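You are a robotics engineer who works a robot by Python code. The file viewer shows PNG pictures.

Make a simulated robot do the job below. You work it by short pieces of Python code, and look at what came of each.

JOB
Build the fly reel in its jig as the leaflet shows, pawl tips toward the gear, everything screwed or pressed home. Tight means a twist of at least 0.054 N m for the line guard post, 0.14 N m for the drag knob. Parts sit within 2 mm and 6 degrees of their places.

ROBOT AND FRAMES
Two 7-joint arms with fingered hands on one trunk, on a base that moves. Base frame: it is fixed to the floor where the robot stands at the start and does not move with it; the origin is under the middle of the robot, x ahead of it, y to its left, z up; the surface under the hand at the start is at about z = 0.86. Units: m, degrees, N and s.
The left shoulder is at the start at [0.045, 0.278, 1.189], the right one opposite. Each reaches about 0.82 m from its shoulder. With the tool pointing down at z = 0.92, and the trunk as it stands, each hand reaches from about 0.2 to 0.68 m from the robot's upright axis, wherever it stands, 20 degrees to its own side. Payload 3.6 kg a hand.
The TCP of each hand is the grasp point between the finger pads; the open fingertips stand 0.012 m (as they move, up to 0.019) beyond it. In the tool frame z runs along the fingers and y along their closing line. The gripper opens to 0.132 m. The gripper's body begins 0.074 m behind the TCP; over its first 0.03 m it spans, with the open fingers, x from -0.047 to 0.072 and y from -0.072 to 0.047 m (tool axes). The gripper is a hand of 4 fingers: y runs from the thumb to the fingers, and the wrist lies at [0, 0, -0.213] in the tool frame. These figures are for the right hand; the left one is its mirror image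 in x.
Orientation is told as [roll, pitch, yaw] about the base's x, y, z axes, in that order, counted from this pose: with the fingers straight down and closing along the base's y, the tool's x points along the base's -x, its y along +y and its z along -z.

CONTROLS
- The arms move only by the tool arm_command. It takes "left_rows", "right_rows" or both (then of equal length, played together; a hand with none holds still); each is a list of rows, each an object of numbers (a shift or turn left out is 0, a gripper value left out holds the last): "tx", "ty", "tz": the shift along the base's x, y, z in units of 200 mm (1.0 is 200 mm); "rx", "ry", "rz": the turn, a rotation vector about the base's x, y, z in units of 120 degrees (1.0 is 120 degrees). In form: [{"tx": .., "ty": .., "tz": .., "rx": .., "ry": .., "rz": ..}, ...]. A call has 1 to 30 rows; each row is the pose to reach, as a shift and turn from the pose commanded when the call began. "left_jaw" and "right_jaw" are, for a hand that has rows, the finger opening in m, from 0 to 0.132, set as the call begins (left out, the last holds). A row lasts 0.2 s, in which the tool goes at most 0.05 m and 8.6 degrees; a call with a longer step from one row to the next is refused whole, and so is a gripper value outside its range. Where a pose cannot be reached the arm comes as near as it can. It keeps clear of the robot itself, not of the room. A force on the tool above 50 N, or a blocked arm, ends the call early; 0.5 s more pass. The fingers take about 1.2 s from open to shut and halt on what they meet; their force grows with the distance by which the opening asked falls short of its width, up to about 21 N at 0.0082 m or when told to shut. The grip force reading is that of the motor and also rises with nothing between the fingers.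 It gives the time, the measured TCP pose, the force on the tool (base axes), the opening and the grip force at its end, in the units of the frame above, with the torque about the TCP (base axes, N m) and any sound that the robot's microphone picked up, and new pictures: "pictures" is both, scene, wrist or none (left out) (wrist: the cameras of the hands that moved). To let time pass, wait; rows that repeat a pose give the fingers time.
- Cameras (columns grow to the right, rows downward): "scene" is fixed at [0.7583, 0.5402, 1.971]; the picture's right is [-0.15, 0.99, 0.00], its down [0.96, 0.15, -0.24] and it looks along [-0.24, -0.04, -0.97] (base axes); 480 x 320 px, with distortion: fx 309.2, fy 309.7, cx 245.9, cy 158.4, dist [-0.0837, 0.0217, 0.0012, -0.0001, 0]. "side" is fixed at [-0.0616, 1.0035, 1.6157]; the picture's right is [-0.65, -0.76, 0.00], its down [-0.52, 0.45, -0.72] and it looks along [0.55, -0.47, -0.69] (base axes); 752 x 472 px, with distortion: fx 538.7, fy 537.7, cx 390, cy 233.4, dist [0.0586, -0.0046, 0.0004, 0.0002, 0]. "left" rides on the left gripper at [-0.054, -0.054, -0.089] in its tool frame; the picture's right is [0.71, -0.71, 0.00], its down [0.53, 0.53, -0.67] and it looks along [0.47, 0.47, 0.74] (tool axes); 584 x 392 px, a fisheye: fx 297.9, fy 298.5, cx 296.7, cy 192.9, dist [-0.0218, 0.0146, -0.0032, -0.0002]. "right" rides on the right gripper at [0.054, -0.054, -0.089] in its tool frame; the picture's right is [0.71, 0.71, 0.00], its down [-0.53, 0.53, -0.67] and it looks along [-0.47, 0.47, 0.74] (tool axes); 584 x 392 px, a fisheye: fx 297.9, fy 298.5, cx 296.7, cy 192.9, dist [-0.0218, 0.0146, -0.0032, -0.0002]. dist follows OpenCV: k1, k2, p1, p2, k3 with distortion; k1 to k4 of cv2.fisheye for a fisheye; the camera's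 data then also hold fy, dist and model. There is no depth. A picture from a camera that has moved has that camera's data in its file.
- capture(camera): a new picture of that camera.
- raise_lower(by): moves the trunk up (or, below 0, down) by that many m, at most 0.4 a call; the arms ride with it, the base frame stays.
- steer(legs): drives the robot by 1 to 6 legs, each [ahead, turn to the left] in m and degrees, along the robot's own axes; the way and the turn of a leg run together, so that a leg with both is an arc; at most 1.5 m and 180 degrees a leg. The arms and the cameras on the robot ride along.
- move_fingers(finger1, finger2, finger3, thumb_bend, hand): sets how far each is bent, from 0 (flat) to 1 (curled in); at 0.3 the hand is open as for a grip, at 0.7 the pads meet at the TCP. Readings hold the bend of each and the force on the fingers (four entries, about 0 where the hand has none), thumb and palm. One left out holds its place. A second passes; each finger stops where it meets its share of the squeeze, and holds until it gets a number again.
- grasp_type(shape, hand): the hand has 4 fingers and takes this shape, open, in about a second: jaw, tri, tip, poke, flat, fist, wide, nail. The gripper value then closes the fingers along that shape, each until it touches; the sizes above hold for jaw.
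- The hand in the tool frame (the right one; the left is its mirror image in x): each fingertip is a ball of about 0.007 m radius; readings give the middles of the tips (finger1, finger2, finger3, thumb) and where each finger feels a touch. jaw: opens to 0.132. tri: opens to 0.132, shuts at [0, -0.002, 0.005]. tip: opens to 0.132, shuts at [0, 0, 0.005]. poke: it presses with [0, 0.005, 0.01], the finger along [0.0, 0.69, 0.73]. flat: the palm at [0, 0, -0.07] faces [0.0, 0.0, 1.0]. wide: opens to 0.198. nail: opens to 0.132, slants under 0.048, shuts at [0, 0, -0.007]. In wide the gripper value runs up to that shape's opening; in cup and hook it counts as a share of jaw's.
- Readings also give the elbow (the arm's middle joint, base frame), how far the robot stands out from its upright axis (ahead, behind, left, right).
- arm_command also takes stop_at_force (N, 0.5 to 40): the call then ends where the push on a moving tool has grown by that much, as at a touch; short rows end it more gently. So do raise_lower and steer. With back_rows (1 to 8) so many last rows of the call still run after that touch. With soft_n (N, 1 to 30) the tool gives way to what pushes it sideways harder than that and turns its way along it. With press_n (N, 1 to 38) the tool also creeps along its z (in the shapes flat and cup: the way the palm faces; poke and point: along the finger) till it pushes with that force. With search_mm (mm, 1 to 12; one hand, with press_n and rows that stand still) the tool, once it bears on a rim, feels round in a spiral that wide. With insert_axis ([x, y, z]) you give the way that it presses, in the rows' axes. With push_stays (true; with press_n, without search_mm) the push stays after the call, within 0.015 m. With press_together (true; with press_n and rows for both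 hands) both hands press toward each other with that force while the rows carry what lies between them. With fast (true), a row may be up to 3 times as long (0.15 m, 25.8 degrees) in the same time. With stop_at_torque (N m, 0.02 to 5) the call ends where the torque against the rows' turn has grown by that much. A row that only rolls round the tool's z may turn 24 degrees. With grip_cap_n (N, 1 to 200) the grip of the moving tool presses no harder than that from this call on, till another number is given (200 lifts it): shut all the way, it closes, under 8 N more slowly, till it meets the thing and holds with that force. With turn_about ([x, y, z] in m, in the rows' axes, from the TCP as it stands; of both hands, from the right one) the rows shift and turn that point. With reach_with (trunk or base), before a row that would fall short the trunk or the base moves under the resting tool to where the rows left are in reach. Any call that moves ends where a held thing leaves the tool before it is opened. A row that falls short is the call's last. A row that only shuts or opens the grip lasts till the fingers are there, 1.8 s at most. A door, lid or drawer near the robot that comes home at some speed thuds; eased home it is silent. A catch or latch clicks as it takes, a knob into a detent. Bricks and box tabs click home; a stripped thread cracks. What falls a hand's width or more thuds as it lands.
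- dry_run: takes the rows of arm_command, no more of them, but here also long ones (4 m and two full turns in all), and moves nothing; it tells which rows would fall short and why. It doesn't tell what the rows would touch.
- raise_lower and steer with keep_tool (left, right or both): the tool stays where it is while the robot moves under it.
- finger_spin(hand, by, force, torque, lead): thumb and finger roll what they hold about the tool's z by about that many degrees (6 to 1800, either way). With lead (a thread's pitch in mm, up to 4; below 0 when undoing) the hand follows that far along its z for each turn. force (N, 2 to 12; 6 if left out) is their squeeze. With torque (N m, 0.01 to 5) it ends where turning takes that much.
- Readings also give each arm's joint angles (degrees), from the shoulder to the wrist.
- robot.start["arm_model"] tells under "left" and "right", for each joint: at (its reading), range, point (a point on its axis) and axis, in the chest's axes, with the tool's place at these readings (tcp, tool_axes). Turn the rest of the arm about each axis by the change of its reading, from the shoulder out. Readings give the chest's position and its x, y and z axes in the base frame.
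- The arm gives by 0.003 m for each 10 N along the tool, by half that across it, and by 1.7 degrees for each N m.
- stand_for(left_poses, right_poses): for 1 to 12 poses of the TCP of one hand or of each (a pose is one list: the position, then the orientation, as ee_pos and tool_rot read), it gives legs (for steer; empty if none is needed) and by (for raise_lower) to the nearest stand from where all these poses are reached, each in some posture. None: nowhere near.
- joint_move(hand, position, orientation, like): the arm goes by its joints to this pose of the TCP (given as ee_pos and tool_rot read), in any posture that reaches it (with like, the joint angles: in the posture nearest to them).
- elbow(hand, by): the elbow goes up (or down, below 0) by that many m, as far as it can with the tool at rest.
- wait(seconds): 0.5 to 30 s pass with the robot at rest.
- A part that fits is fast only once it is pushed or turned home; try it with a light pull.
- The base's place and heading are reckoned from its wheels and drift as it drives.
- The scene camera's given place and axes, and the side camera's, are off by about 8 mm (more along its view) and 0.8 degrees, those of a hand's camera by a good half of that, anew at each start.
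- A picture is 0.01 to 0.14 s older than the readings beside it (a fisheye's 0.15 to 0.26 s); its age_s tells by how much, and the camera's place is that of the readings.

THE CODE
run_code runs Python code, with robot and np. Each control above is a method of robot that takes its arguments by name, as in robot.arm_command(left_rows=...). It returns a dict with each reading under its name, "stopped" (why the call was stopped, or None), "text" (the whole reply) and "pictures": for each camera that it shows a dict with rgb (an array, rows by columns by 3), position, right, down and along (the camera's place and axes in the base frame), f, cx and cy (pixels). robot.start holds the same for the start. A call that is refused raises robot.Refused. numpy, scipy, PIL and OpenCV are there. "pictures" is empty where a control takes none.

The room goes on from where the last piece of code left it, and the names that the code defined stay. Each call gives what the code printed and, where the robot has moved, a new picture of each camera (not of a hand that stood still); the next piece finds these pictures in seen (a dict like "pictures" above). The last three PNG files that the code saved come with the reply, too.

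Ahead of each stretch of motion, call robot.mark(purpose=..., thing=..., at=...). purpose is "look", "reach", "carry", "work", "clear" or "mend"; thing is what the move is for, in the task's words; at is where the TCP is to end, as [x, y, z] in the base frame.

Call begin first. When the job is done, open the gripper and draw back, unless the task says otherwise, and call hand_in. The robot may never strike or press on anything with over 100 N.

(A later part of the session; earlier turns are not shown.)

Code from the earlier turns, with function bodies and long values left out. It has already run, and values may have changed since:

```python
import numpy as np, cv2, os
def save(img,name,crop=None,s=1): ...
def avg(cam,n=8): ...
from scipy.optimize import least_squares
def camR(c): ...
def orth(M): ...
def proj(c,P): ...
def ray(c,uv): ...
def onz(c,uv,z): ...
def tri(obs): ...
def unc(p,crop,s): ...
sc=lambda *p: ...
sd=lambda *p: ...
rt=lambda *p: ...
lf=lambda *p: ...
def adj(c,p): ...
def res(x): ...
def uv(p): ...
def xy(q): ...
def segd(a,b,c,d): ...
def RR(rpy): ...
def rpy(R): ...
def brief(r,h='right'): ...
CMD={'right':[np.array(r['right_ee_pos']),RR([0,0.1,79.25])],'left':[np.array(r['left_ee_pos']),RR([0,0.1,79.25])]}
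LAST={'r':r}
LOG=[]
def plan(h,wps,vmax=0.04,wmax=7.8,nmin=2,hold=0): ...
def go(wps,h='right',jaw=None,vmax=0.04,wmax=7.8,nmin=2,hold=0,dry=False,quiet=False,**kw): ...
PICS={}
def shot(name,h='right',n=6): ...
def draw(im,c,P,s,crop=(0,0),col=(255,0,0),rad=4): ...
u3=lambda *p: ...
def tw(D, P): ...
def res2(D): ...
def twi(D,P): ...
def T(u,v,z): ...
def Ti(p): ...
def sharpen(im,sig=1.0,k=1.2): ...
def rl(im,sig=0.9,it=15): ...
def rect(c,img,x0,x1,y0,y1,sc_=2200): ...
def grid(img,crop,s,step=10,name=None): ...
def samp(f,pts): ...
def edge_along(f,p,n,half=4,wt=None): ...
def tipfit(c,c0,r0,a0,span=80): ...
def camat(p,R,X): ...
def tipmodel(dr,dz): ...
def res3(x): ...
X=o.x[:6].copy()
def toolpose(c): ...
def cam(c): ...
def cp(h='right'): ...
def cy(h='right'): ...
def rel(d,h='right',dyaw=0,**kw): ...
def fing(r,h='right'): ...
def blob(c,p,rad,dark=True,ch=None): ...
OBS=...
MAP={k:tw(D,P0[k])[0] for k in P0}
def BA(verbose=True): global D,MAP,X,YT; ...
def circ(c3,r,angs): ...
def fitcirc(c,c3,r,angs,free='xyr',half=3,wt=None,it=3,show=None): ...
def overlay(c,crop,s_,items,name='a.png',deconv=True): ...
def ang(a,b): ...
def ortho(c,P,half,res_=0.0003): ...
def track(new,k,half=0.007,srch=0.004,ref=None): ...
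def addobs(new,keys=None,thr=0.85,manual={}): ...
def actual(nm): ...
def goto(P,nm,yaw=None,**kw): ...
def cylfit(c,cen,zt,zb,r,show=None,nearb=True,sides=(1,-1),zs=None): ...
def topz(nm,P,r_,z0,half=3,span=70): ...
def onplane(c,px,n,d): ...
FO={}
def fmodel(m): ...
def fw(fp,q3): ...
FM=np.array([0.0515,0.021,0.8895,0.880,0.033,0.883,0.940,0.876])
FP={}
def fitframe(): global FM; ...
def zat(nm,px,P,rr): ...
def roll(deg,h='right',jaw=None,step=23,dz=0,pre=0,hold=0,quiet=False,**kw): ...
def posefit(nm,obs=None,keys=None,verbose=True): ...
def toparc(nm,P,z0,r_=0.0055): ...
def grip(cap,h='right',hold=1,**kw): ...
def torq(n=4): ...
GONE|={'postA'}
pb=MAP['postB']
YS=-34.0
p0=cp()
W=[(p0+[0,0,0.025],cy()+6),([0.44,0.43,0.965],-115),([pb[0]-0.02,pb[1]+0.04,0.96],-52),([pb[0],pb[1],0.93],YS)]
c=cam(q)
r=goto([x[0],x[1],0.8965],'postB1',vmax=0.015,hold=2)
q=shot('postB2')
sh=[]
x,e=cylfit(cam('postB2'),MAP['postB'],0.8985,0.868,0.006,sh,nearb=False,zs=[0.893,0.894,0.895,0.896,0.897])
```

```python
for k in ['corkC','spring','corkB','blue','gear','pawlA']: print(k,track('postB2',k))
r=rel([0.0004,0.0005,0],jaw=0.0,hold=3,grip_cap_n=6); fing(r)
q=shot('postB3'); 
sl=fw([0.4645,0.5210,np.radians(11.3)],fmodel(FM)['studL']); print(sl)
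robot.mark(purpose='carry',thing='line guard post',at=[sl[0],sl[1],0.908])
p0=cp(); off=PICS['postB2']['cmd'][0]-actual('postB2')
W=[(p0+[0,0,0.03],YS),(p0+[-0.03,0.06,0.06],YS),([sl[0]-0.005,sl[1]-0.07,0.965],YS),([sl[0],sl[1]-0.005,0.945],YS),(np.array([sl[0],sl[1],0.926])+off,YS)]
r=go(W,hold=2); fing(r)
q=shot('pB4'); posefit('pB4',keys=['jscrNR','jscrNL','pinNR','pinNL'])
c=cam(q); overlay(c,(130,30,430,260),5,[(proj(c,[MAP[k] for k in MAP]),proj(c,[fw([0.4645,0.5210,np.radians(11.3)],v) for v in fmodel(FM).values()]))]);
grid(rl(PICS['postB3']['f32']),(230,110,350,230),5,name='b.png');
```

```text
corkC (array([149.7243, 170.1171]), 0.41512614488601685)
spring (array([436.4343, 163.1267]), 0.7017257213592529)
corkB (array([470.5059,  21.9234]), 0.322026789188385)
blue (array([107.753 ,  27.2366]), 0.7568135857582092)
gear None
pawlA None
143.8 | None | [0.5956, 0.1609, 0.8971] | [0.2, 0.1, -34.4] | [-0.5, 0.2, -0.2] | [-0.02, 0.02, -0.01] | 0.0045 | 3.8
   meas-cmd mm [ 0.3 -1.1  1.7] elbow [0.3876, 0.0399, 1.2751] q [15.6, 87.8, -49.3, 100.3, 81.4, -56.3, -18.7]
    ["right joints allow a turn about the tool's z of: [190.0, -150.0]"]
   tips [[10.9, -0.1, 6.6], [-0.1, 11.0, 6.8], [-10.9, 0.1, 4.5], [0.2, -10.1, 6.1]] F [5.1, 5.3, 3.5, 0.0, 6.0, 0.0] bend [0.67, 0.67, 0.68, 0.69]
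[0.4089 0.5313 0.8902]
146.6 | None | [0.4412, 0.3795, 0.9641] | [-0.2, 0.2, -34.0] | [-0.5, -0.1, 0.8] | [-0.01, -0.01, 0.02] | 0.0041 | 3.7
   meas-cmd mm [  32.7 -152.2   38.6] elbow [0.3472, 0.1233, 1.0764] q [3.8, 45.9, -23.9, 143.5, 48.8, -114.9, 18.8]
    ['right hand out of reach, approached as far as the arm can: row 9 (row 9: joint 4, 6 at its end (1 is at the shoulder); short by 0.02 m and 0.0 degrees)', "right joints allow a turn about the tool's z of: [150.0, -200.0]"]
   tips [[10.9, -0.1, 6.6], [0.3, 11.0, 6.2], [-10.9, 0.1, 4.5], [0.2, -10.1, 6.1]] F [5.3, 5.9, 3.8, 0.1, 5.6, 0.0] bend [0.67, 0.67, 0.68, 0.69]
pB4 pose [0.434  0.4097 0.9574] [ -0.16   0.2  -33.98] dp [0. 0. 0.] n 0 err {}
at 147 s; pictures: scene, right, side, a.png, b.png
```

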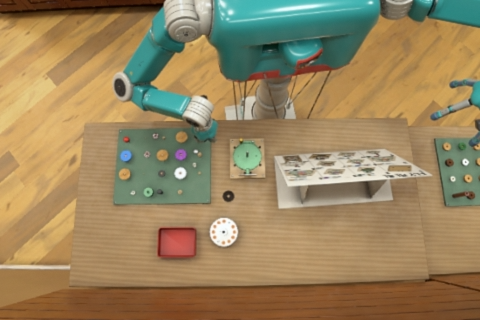

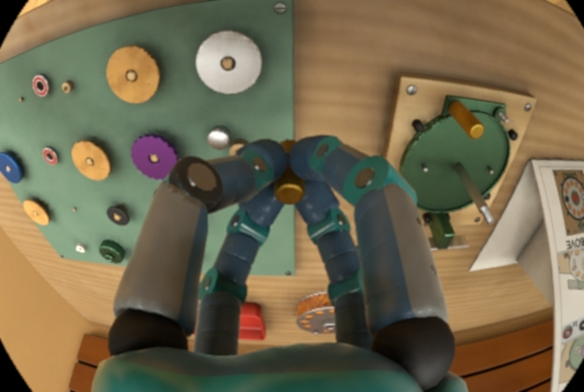

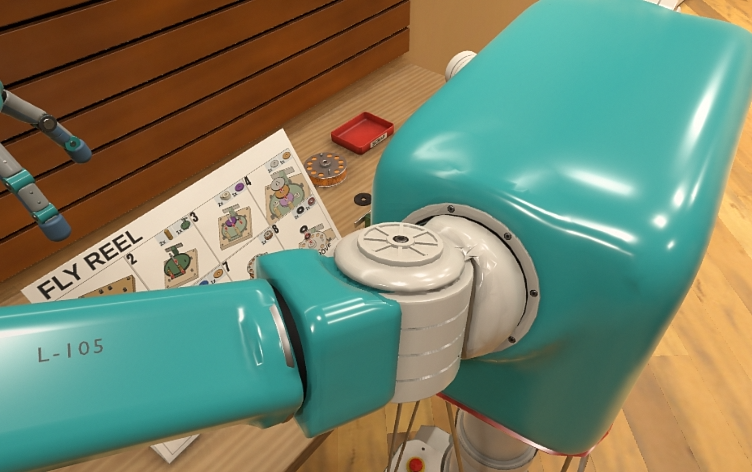

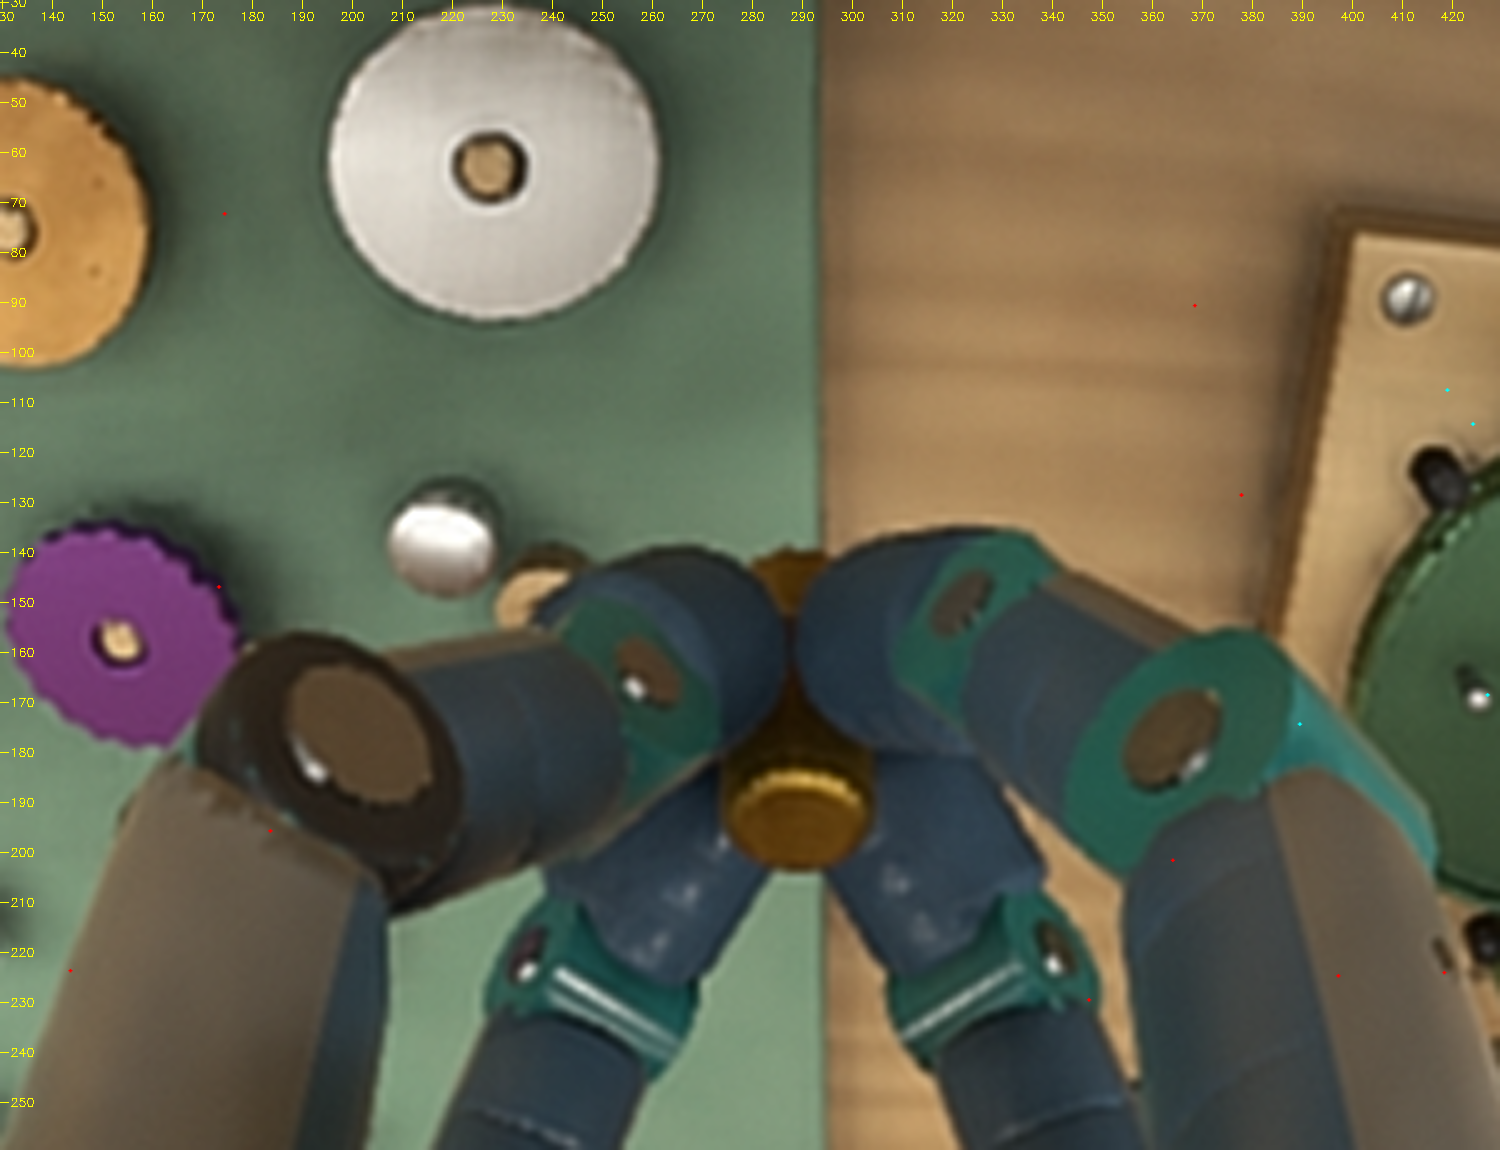

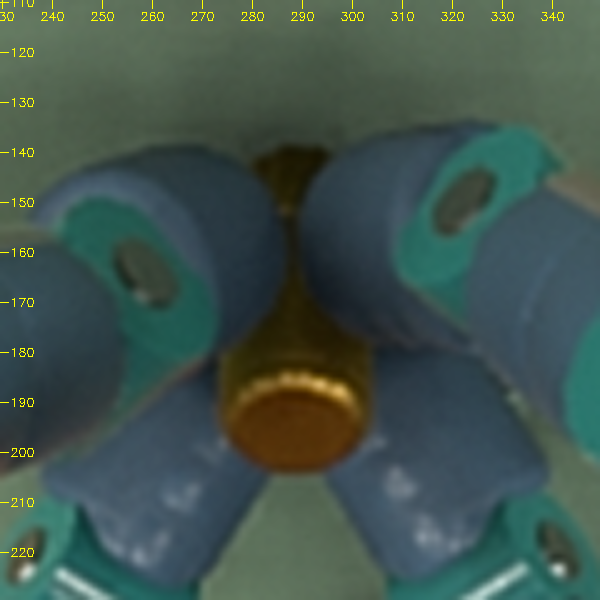

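```python
CMD['right'][0]=np.array(r['right_ee_pos']); q=PICS['pB4']; q['cmd']=(cp(),q['cmd'][1]); q.pop('pose',None); OBS.pop('pB4',None); PICS['mid1']=q
_go=go
def go(wps,h='right',**kw):
    if not kw.get('dry'):
        rows,_,_=plan(h,wps,kw.get('vmax',0.04),kw.get('wmax',7.8),kw.get('nmin',2),kw.get('hold',0))
        L=np.linalg.norm(np.array(wps[-1][0])-CMD[h][0])
        if L>0.03:
            d=robot.dry_run(**{h+'_rows':rows})
            if 'every row is in reach' not in d['text']: raise RuntimeError(d['text'])
    return _go(wps,h=h,**kw)
overlay(cam('mid1'),(0,0,584,300),3,[(proj(cam('mid1'),[MAP[k] for k in MAP]),)],name='b.png');
W=[([0.44,0.44,0.963],YS),([sl[0]+0.004,sl[1]-0.008,0.95],YS),(np.array([sl[0],sl[1],0.926]),YS)]
pts=plan('right',W)[0]; p0=cp()
print('min distance to spindle axis',min(np.hypot(*(p0[:2]+0.2*np.array([x['tx'],x['ty']])-[0.4645,0.521])) for x in pts))
```

```text
min distance to spindle axis 0.046304664904264166
at 147 s; pictures: b.png
```

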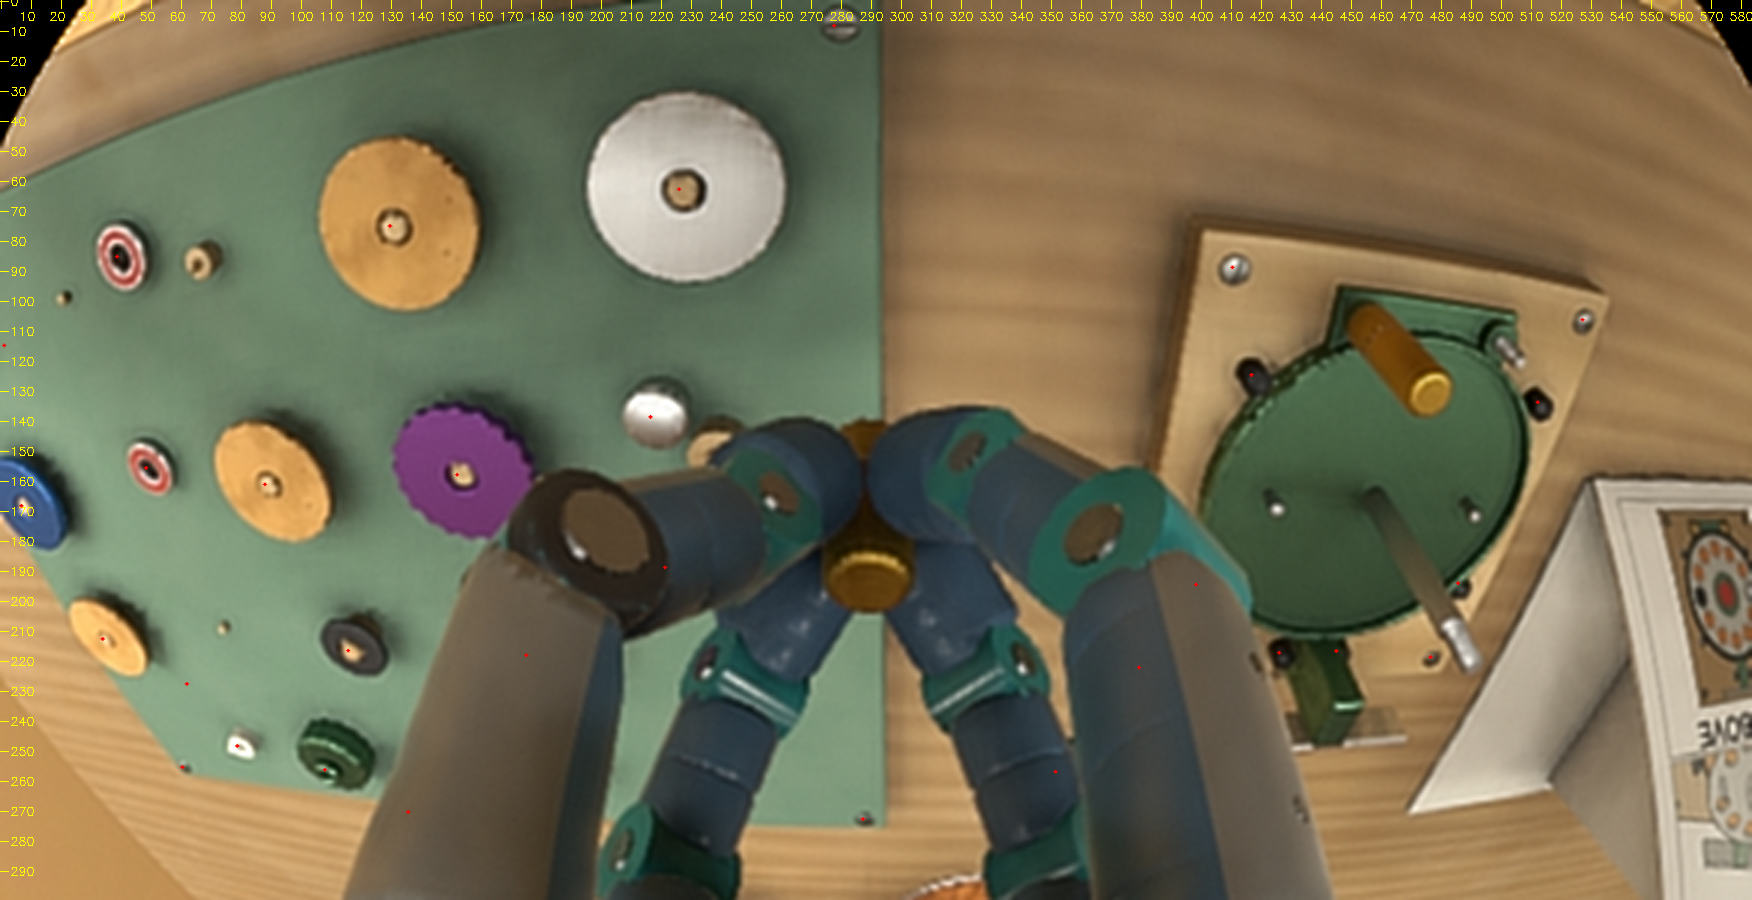

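```python
OBS['mid1']={k:tuple(u3(*v)) for k,v in {'steelA':(683,190),'corkA':(394,228),'bearA':(121,258),'bearB':(149,468),'corkB':(269,485),'gear':(461,474),'weight':(655,419),'blue':(23,507),'corkC':(106,640),'spring':(351,652),'pawlB':(239,747),'knob':(328,771),'matscrew_NL':(840,23),'matscrew_FL':(864,819),'matscrew_FR':(185,767),'jscrNR':(1234,269),'jscrNL':(1583,321),'pinNR':(1253,377),'pinNL':(1538,404),'jscrFL':(1431,659)}.items()}
FO['mid1']={k:tuple(u3(*v)) for k,v in {'ppR':(1277,510),'ppL':(1474,517),'studL':(1519,361),'spin':(1471,665)}.items()}
BA(False); fitframe(); print(X)
sl=fw(FP['mid1'],fmodel(FM)['studL']); print(sl)
off=PICS['mid1']['cmd'][0]-actual('mid1')
W=[([0.44,0.44,0.963],YS),([sl[0]+0.004,sl[1]-0.008,0.95],YS),(np.array([sl[0],sl[1],0.926])+off,YS)]
r=go(W,hold=2,vmax=0.03); fing(r)
q=shot('pB4'); posefit('pB4',keys=['jscrNR','jscrNL','pinNR','pinNL'])
c=cam(q); overlay(c,(130,30,430,260),5,[(proj(c,[MAP[k] for k in MAP]),proj(c,[fw(FP['mid1'],v) for v in fmodel(FM).values()]))]);
```

```text
model [0.0525 0.021  0.8903 0.8808 0.0331 0.8841 0.9407 0.8764] cost 3.92
jig4 [0.4644 0.5222] 10.2
pA4 [0.4644 0.5222] 10.19
pA7 [0.4634 0.5211] 11.34
pA8 [0.4641 0.5202] 11.5
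mid1 [0.4657 0.5208] 10.77
[ 0.0043 -0.0012 -0.0016 -0.0023 -0.0024  0.003 ]
[0.4102 0.5317 0.8903]
148.9 | None | [0.4095, 0.5287, 0.9247] | [-0.4, 0.2, -33.9] | [0.6, 0.1, 0.1] | [-0.02, -0.02, -0.01] | 0.0042 | 3.9
   meas-cmd mm [-1.7 -4.  -0. ] elbow [0.4784, 0.2502, 1.1025] q [38.1, 35.4, -67.6, 128.9, 49.3, -101.2, 52.1]
    ["right joints allow a turn about the tool's z of: [130.0, -290.0]"]
   tips [[10.9, -0.1, 6.6], [0.3, 11.0, 6.2], [-10.9, 0.1, 4.5], [0.2, -10.1, 6.1]] F [5.1, 5.7, 3.8, 0.0, 5.4, 0.0] bend [0.67, 0.67, 0.68, 0.69]
pB4 pose [0.4092 0.5299 0.925 ] [ -0.25   0.16 -33.97] dp [0. 0. 0.] n 0 err {}
at 149 s; pictures: scene, right, side, a.png
```

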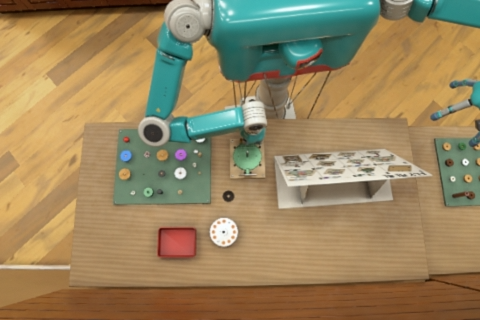

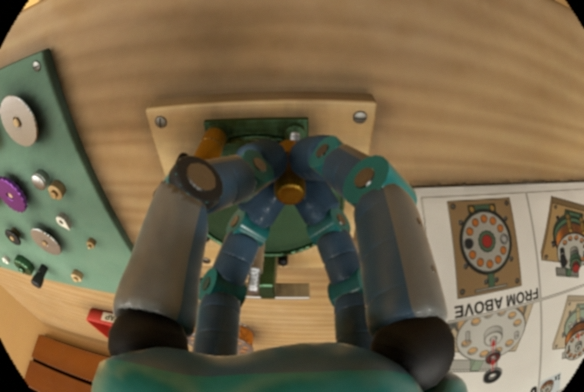

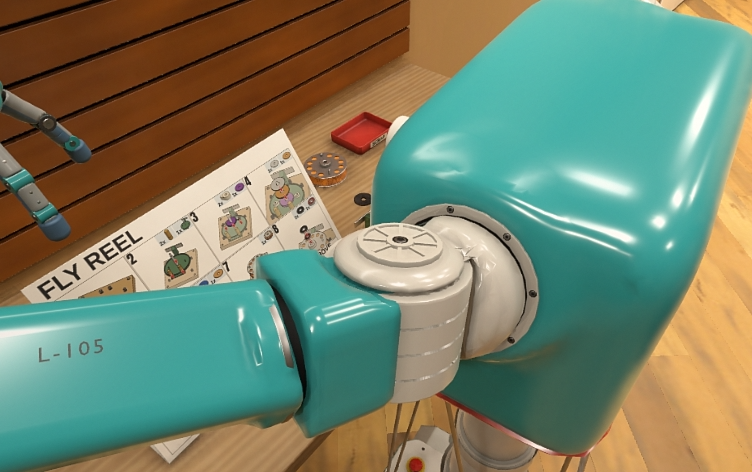

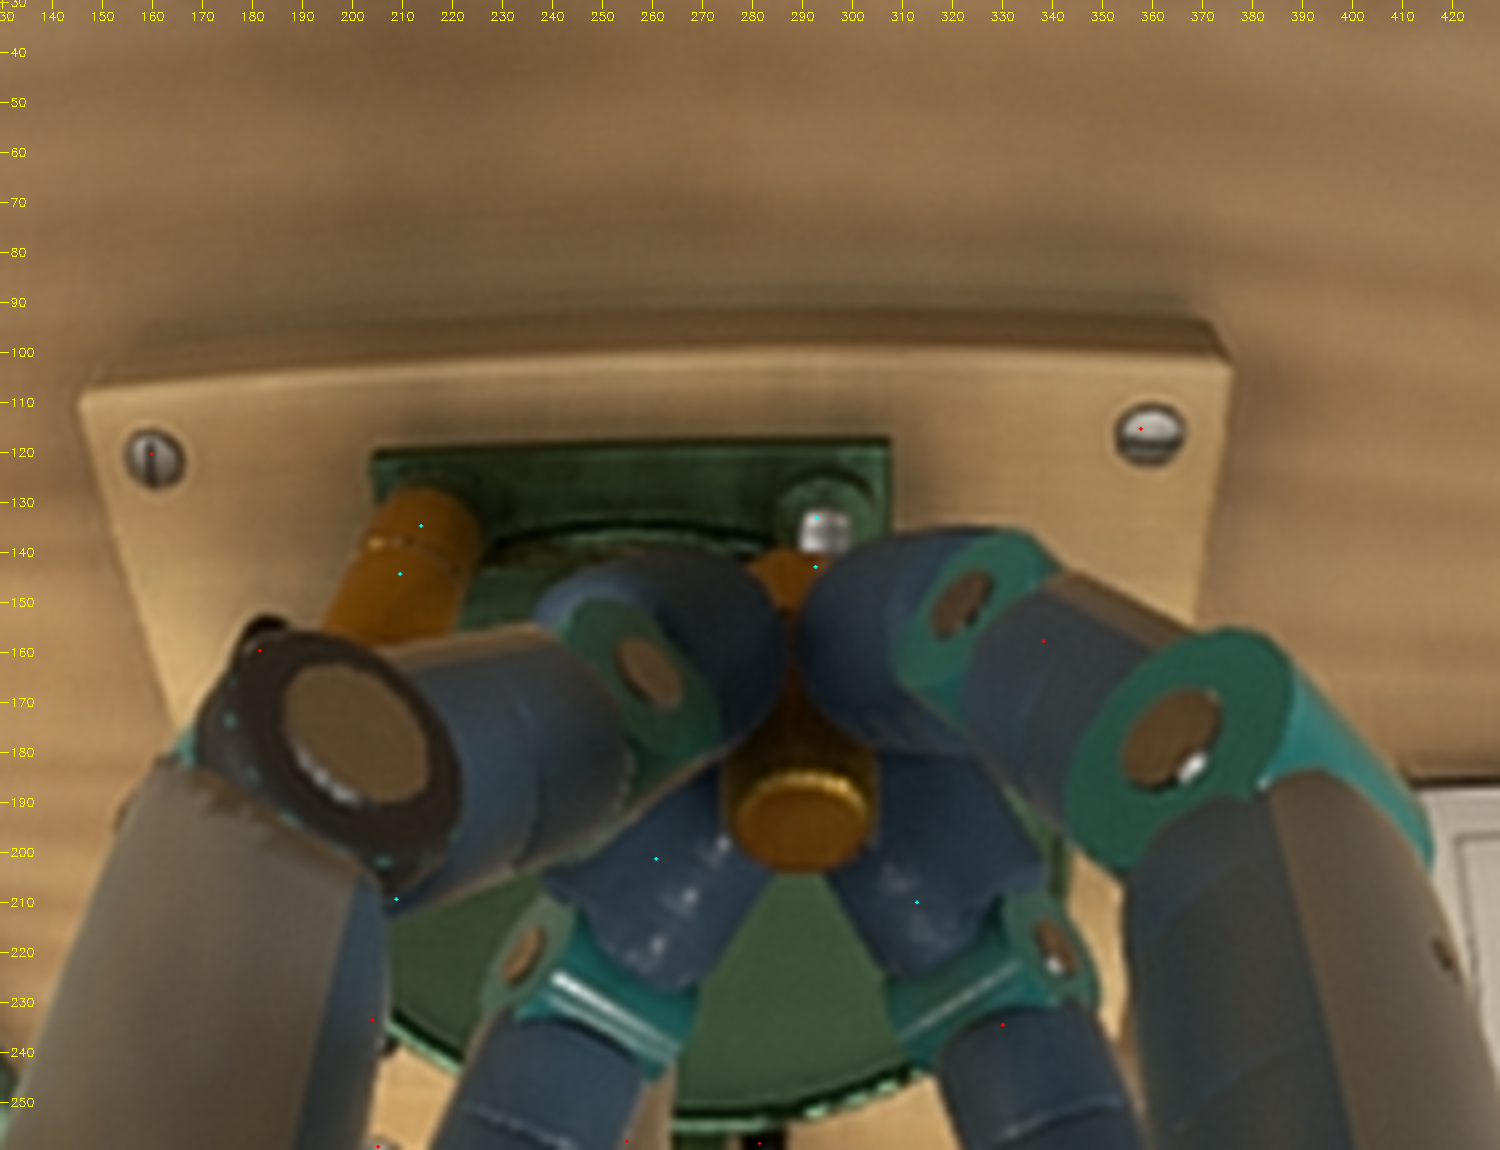

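```python
posefit('pB4',obs={'jscrNR':(160.6,121.3),'jscrNL':(359.5,116.5)})
c=cam('pB4'); st=onz(c,(294.7,134.0),0.8808); p=actual('pB4'); print(st,p)
cdir=np.radians(cy()+45); fwd=np.array([np.cos(cdir),np.sin(cdir),0])
tg=np.r_[st[:2],0.9215]-0.0005*fwd+(PICS['pB4']['cmd'][0]-p)
r=go([(tg,YS),(tg+[0,0,-0.0115],YS)],vmax=0.002,stop_at_force=3); fing(r)
q=shot('pB5'); c=cam(q); overlay(c,(130,70,430,260),5,[(proj(c,[MAP[k] for k in MAP]),proj(c,[fw(FP['mid1'],v) for v in fmodel(FM).values()]))]);
```

```text
pB4 pose [0.4091 0.5291 0.9243] [ -0.27   0.16 -33.97] dp [-0.2 -0.8 -0.7] n 2 err {'jscrNR': 0.1, 'jscrNL': 0.2}
[0.4099 0.5318 0.8808] [0.4091 0.5291 0.9243]
150.9 | None | [0.4102, 0.533, 0.9112] | [-0.4, 0.2, -33.9] | [0.0, 0.2, 1.7] | [0.02, 0.02, -0.01] | 0.0057 | 4.3
   meas-cmd mm [-1.4 -2.4  0.8] elbow [0.4739, 0.2514, 1.0967] q [37.3, 34.8, -68.8, 126.8, 47.5, -99.5, 51.2]
    ["right joints allow a turn about the tool's z of: [140.0, -290.0]"]
   tips [[10.9, -0.1, 6.6], [0.1, 11.1, 6.4], [-10.9, 0.1, 4.5], [0.2, -10.1, 6.1]] F [5.2, 5.9, 3.9, 0.0, 5.9, 0.0] bend [0.67, 0.67, 0.68, 0.68]
at 151 s; pictures: scene, right, side, a.png
```

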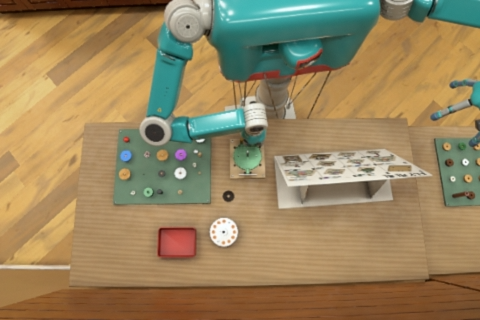

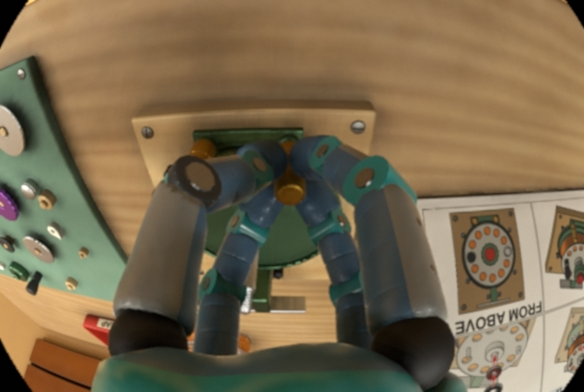

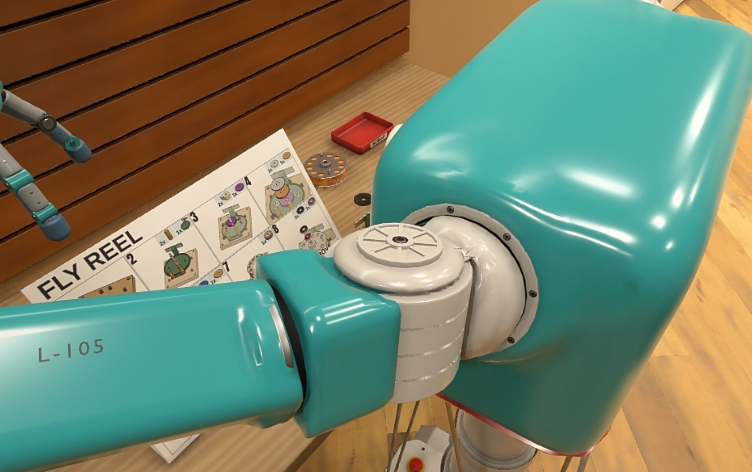

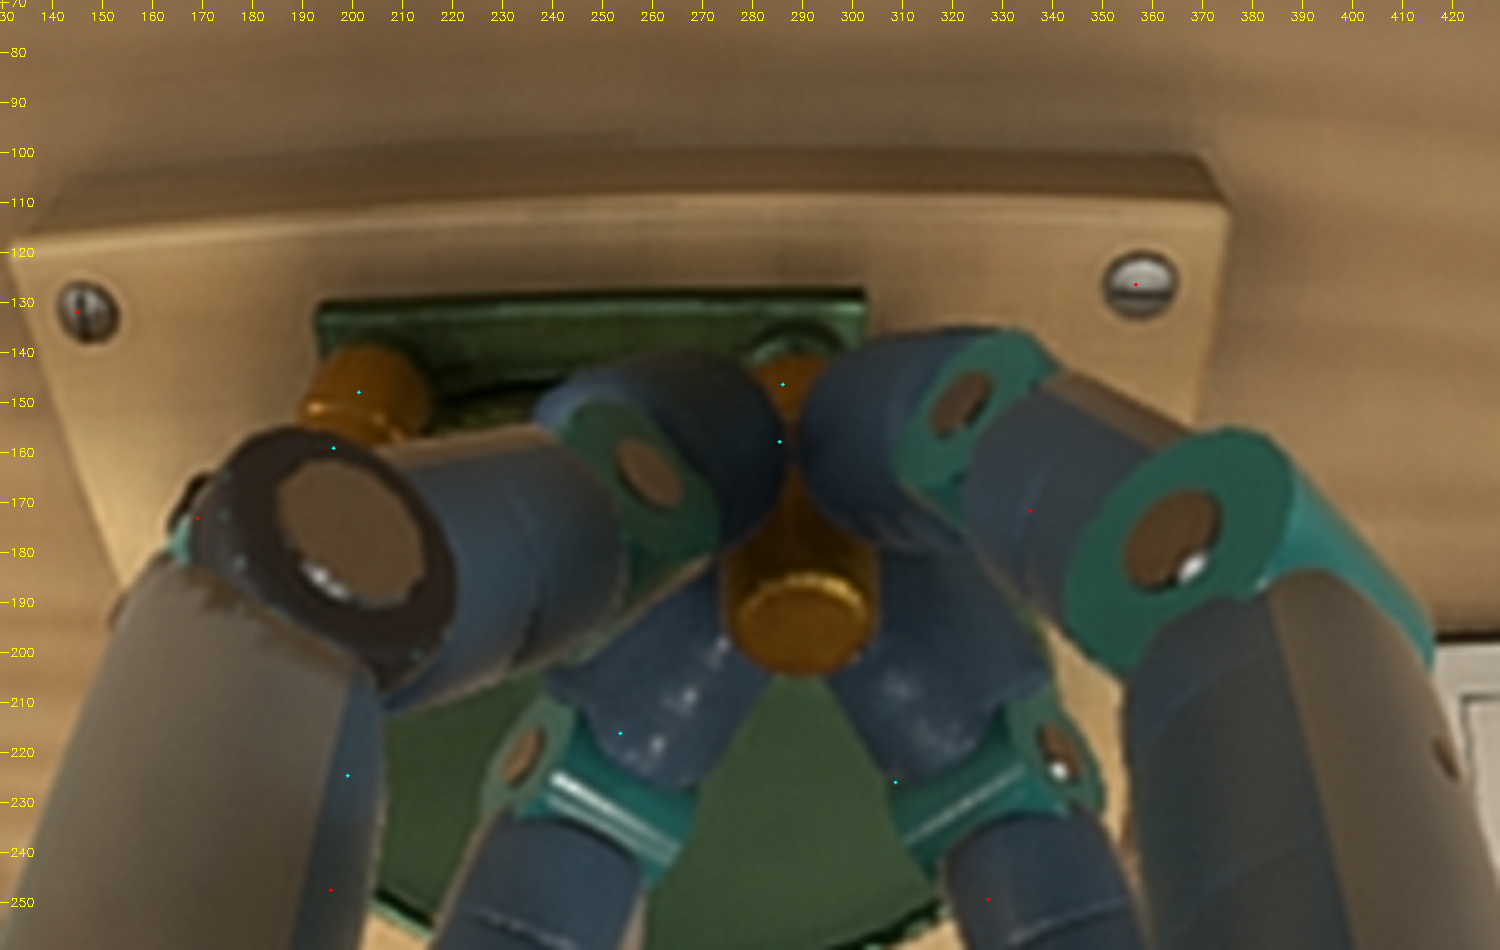

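```python
robot.mark(purpose='work',thing='line guard post',at=(cp()-[0,0,0.001]).tolist())
r=roll(-155-cy(),stop_at_torque=0.055)
for i in range(4):
    if r['stopped'] or r['right_ft_torque'][2]>0.055: break
    roll(175-cy(),jaw=0.02,pre=1,quiet=True)
    r=grip(6.5,hold=2); print('grip',r['time'],r['right_finger forces'])
    r=roll(-330,stop_at_torque=0.055)
fing(r)
```

```text
152.6 | None | [0.4102, 0.5329, 0.9099] | [0.0, 0.3, -155.1] | [-0.5, 0.5, 1.6] | [0.0, 0.0, 0.0] | 0.0044 | 3.8
   yaw -155.0 q [25.3, 28.5, -57.4, 126.6, 38.5, -109.5, 161.2] F [6.7, 7.9, 5.3, 0.0, 7.8, 0.0] ["right joints allow a turn about the tool's z of: [20.0, -360.0]"]
grip 158.2 [5.9, 6.4, 6.8, 0.0, 5.6, 0.0]
161.7 | None | [0.4093, 0.5334, 0.9093] | [-0.1, 0.1, -155.1] | [-0.1, 1.0, 0.2] | [0.0, -0.03, 0.04] | 0.0076 | 6.1
   yaw -155.0 q [25.6, 28.7, -57.8, 126.4, 38.8, -109.0, 161.5] F [6.2, 6.7, 6.6, 0.1, 5.7, 0.0] ["right joints allow a turn about the tool's z of: [20.0, -360.0]"]
grip 167.4 [6.6, 6.9, 6.3, 0.1, 5.7, 0.0]
170.9 | None | [0.4098, 0.5329, 0.9099] | [-0.1, 0.2, -155.2] | [0.3, 0.2, -0.3] | [-0.03, 0.01, 0.0] | 0.0075 | 6.9
   yaw -155.0 q [25.8, 29.1, -58.0, 126.6, 39.0, -108.8, 161.9] F [6.4, 7.0, 6.3, 0.0, 5.6, 0.0] ["right joints allow a turn about the tool's z of: [20.0, -360.0]"]
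grip 176.9 [4.8, 4.4, 4.4, 0.0, 4.8, 0.0]
180.4 | None | [0.4102, 0.5326, 0.9094] | [-0.3, 0.0, -155.1] | [-0.3, 0.5, -0.4] | [0.03, 0.04, 0.06] | 0.0083 | 5.7
   yaw -155.0 q [25.5, 28.8, -57.6, 126.3, 39.0, -108.9, 161.3] F [4.4, 3.5, 4.6, 0.0, 4.7, 0.0] ["right joints allow a turn about the tool's z of: [20.0, -360.0]"]
   tips [[10.9, -0.3, 4.5], [-0.5, 10.1, 4.6], [-11.4, 0.2, 4.7], [-0.4, -11.9, 6.7]] F [4.4, 3.5, 4.6, 0.0, 4.7, 0.0] bend [0.68, 0.69, 0.67, 0.67]
at 180 s; pictures: scene, right, side
```

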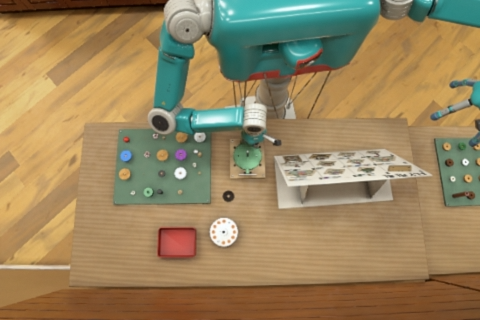

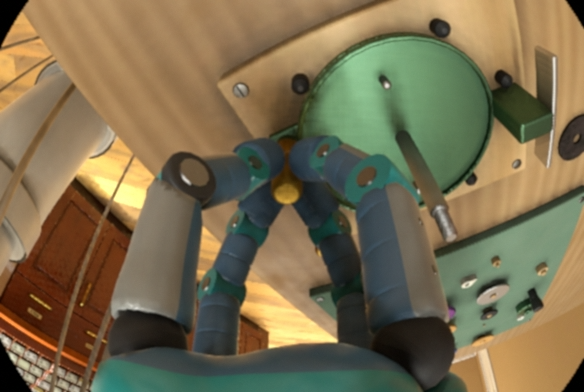

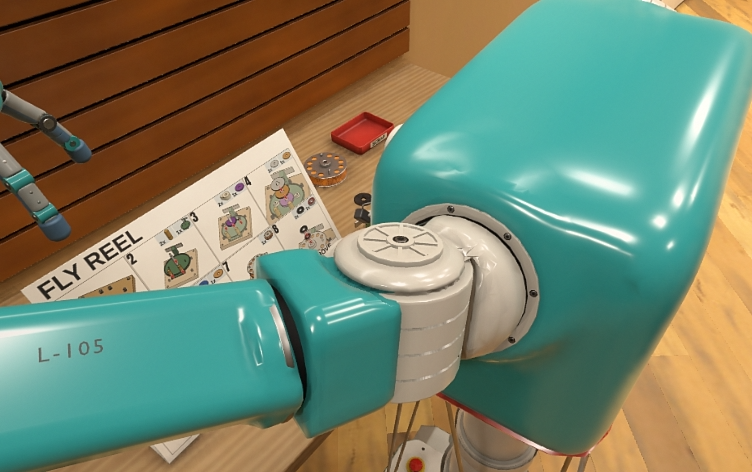

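```python
torq(2)
```

```text
tz [0.05, 0.05] mean [0.035 0.005 0.05 ] F [0.15, 0.83, -0.03]
at 181 s; pictures: scene, side
```

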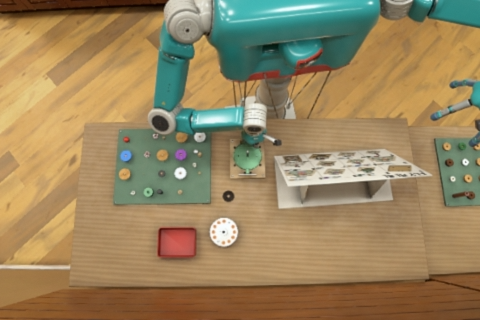

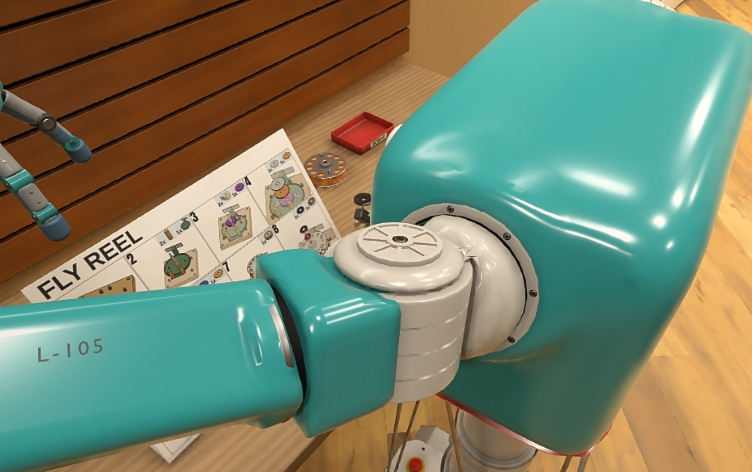

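```python
roll(26-cy(),jaw=0.02,pre=1,quiet=True)
r=grip(8,hold=2); print('grip',r['time'],r['right_finger forces'])
r=roll(-60,step=8,stop_at_torque=0.09); torq(3); fing(LAST['r'])
```

```text
grip 185.9 [5.8, 4.9, 5.1, 0.0, 5.6, 0.0]
187.7 | stopped in row 5 (right hand): the torque grew by the amount asked; the commanded pose is now the measured one | [0.4086, 0.533, 0.9095] | [0.1, 0.4, -0.9] | [0.4, 0.1, -0.1] | [0.02, 0.01, 0.11] | 0.009 | 7.7
   yaw -0.9 q [57.4, 38.8, -88.6, 126.9, 55.6, -82.0, 31.6] F [7.8, 7.3, 8.1, 0.0, 7.4, 0.0] ["right joints allow a turn about the tool's z of: [170.0, -260.0]"]
tz [0.06, 0.09, 0.08] mean [-0.01  -0.003  0.077] F [0.26, 0.18, 0.03]
   tips [[10.9, -0.1, 5.3], [-0.1, 10.1, 4.6], [-9.9, -0.1, 5.6], [0.2, -9.9, 4.4]] F [7.8, 7.3, 8.1, 0.0, 7.4, 0.0] bend [0.68, 0.68, 0.68, 0.67]
at 189 s; pictures: scene, right, side
```

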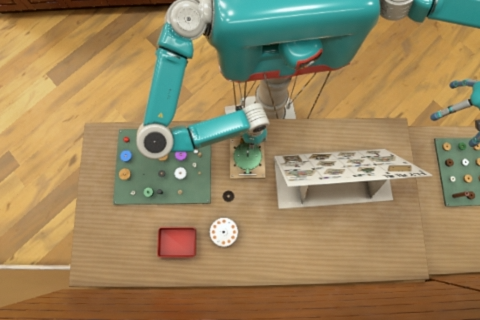

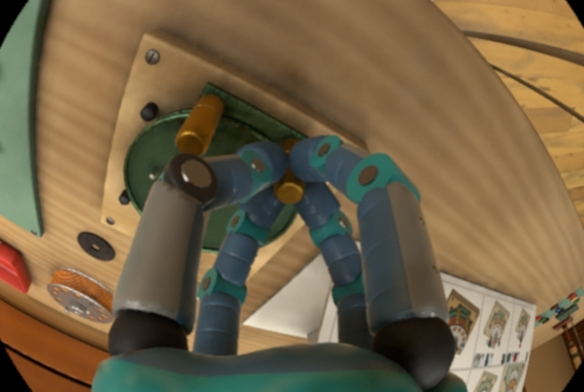

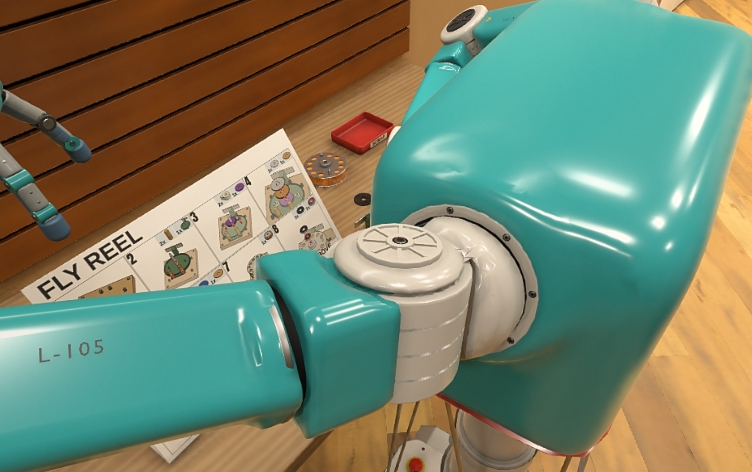

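```python
GONE|={'postB'}
def multicirc(k,views,r0,z0=None,span=80,near=False,half=3):
    P=MAP[k].copy(); x=np.r_[P[:2],P[2] if z0 is None else z0,r0]; cs=[cam(v) for v in views]
    for it in range(3):
        data=[]
        for c in cs:
            an=ang(c['position'],P)+np.arange(-span,span+1,6); p=proj(c,circ(x[:3],x[3],an)); t=proj(c,circ(x[:3],x[3],an+0.5))-p; t/=np.linalg.norm(t,axis=1)[:,None]; n=np.c_[t[:,1],-t[:,0]]
            ok=(p[:,0]>3)&(p[:,0]<580)&(p[:,1]>3)
            e=np.array([edge_along(c['f32'],a,b,half if it==0 else 2)[0] for a,b in zip(p[ok],n[ok])]); data.append((c,an[ok],n[ok],e))
        o=least_squares(lambda y:np.concatenate([((proj(c,circ(y[:3],y[3],an))-e)*n).sum(1) for c,an,n,e in data]),x,loss='cauchy',f_scale=0.3,x_scale=0.001); x=o.x
    return x,round(float(np.median(abs(o.fun))),2)
for k,v,r0 in [('gear',['postB1','pA8','mid1'],0.020),('corkA',['mid1','pA8','pA9'],0.02),('corkB',['mid1','postB1','postB2','postA2'],0.02),('corkC',['mid1','postA3'],0.02),('steelA',['mid1','pA8','jig2','pA7'],0.02),('steelB',['postB1','postB2','jig1','jig4'],0.02),('blue',['postB1','postB2','postA3'],0.02),('spring',['postB1','mid1','postA2'],0.012)]:
    print(k,MAP[k],multicirc(k,v,r0))
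g=MAP['gear']; CMD['right'][0]=np.array(LAST['r']['right_ee_pos'])
robot.mark(purpose='clear',thing='line guard post',at=(cp()+[0,0,0.03]).tolist())
r=robot.arm_command(right_rows=[dict(tx=0.0),dict(tz=0.04),dict(tz=0.11),dict(tz=0.19)],right_jaw=0.022); CMD['right'][0]+= [0,0,0.038]
robot.mark(purpose='reach',thing='gear',at=[g[0],g[1],0.883])
W=[([0.425,0.48,0.962],-10),([0.48,0.39,0.955],-25),([g[0],g[1],0.925],YS)]
r=go(W,jaw=0.054,hold=2); fing(r)
q=shot('gear1'); c=cam(q); overlay(c,(0,0,584,300),3,[(proj(c,[MAP[k] for k in MAP]),)]);
```

```text
gear [0.5016 0.2818 0.8816] (array([0.5016, 0.282 , 0.8829, 0.0194]), 0.18)
corkA [0.4351 0.2695 0.8807] (array([0.4353, 0.2691, 0.8802, 0.0207]), 0.07)
corkB [0.5146 0.2152 0.8806] (array([0.5146, 0.2153, 0.8804, 0.0207]), 0.15)
corkC [0.607  0.0944 0.8807] (array([0.6074, 0.0943, 0.8805, 0.0204]), 0.06)
steelA [0.4222 0.336  0.88  ] (array([0.4224, 0.336 , 0.8796, 0.0204]), 0.1)
steelB [0.5684 0.2947 0.8801] (array([0.5684, 0.2948, 0.8795, 0.0202]), 0.09)
blue [0.5405 0.0815 0.8812] (array([0.541 , 0.0817, 0.8808, 0.0206]), 0.11)
spring [0.5813 0.228  0.8804] (array([0.5813, 0.2282, 0.8796, 0.0128]), 0.09)
193.6 | None | [0.5037, 0.2816, 0.9258] | [0.1, 0.3, -34.1] | [-0.6, -0.1, 0.0] | [0.01, -0.01, -0.01] | 0.054 | 0.1
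   meas-cmd mm [ 2.1 -0.2  0.8] elbow [0.4222, 0.0609, 1.3084] q [41.9, 90.2, -80.7, 130.6, 64.1, -56.7, 20.6]
    ["right joints allow a turn about the tool's z of: [150.0, -200.0]"]
   tips [[33.9, 0.1, 5.1], [-0.1, 31.8, 5.1], [-33.9, 0.7, 4.8], [0.0, -33.8, 5.7]] F [0.0, 0.0, 0.1, 0.0, 0.1, 0.1] bend [0.54, 0.54, 0.54, 0.54]
at 194 s; pictures: scene, right, side, a.png
```

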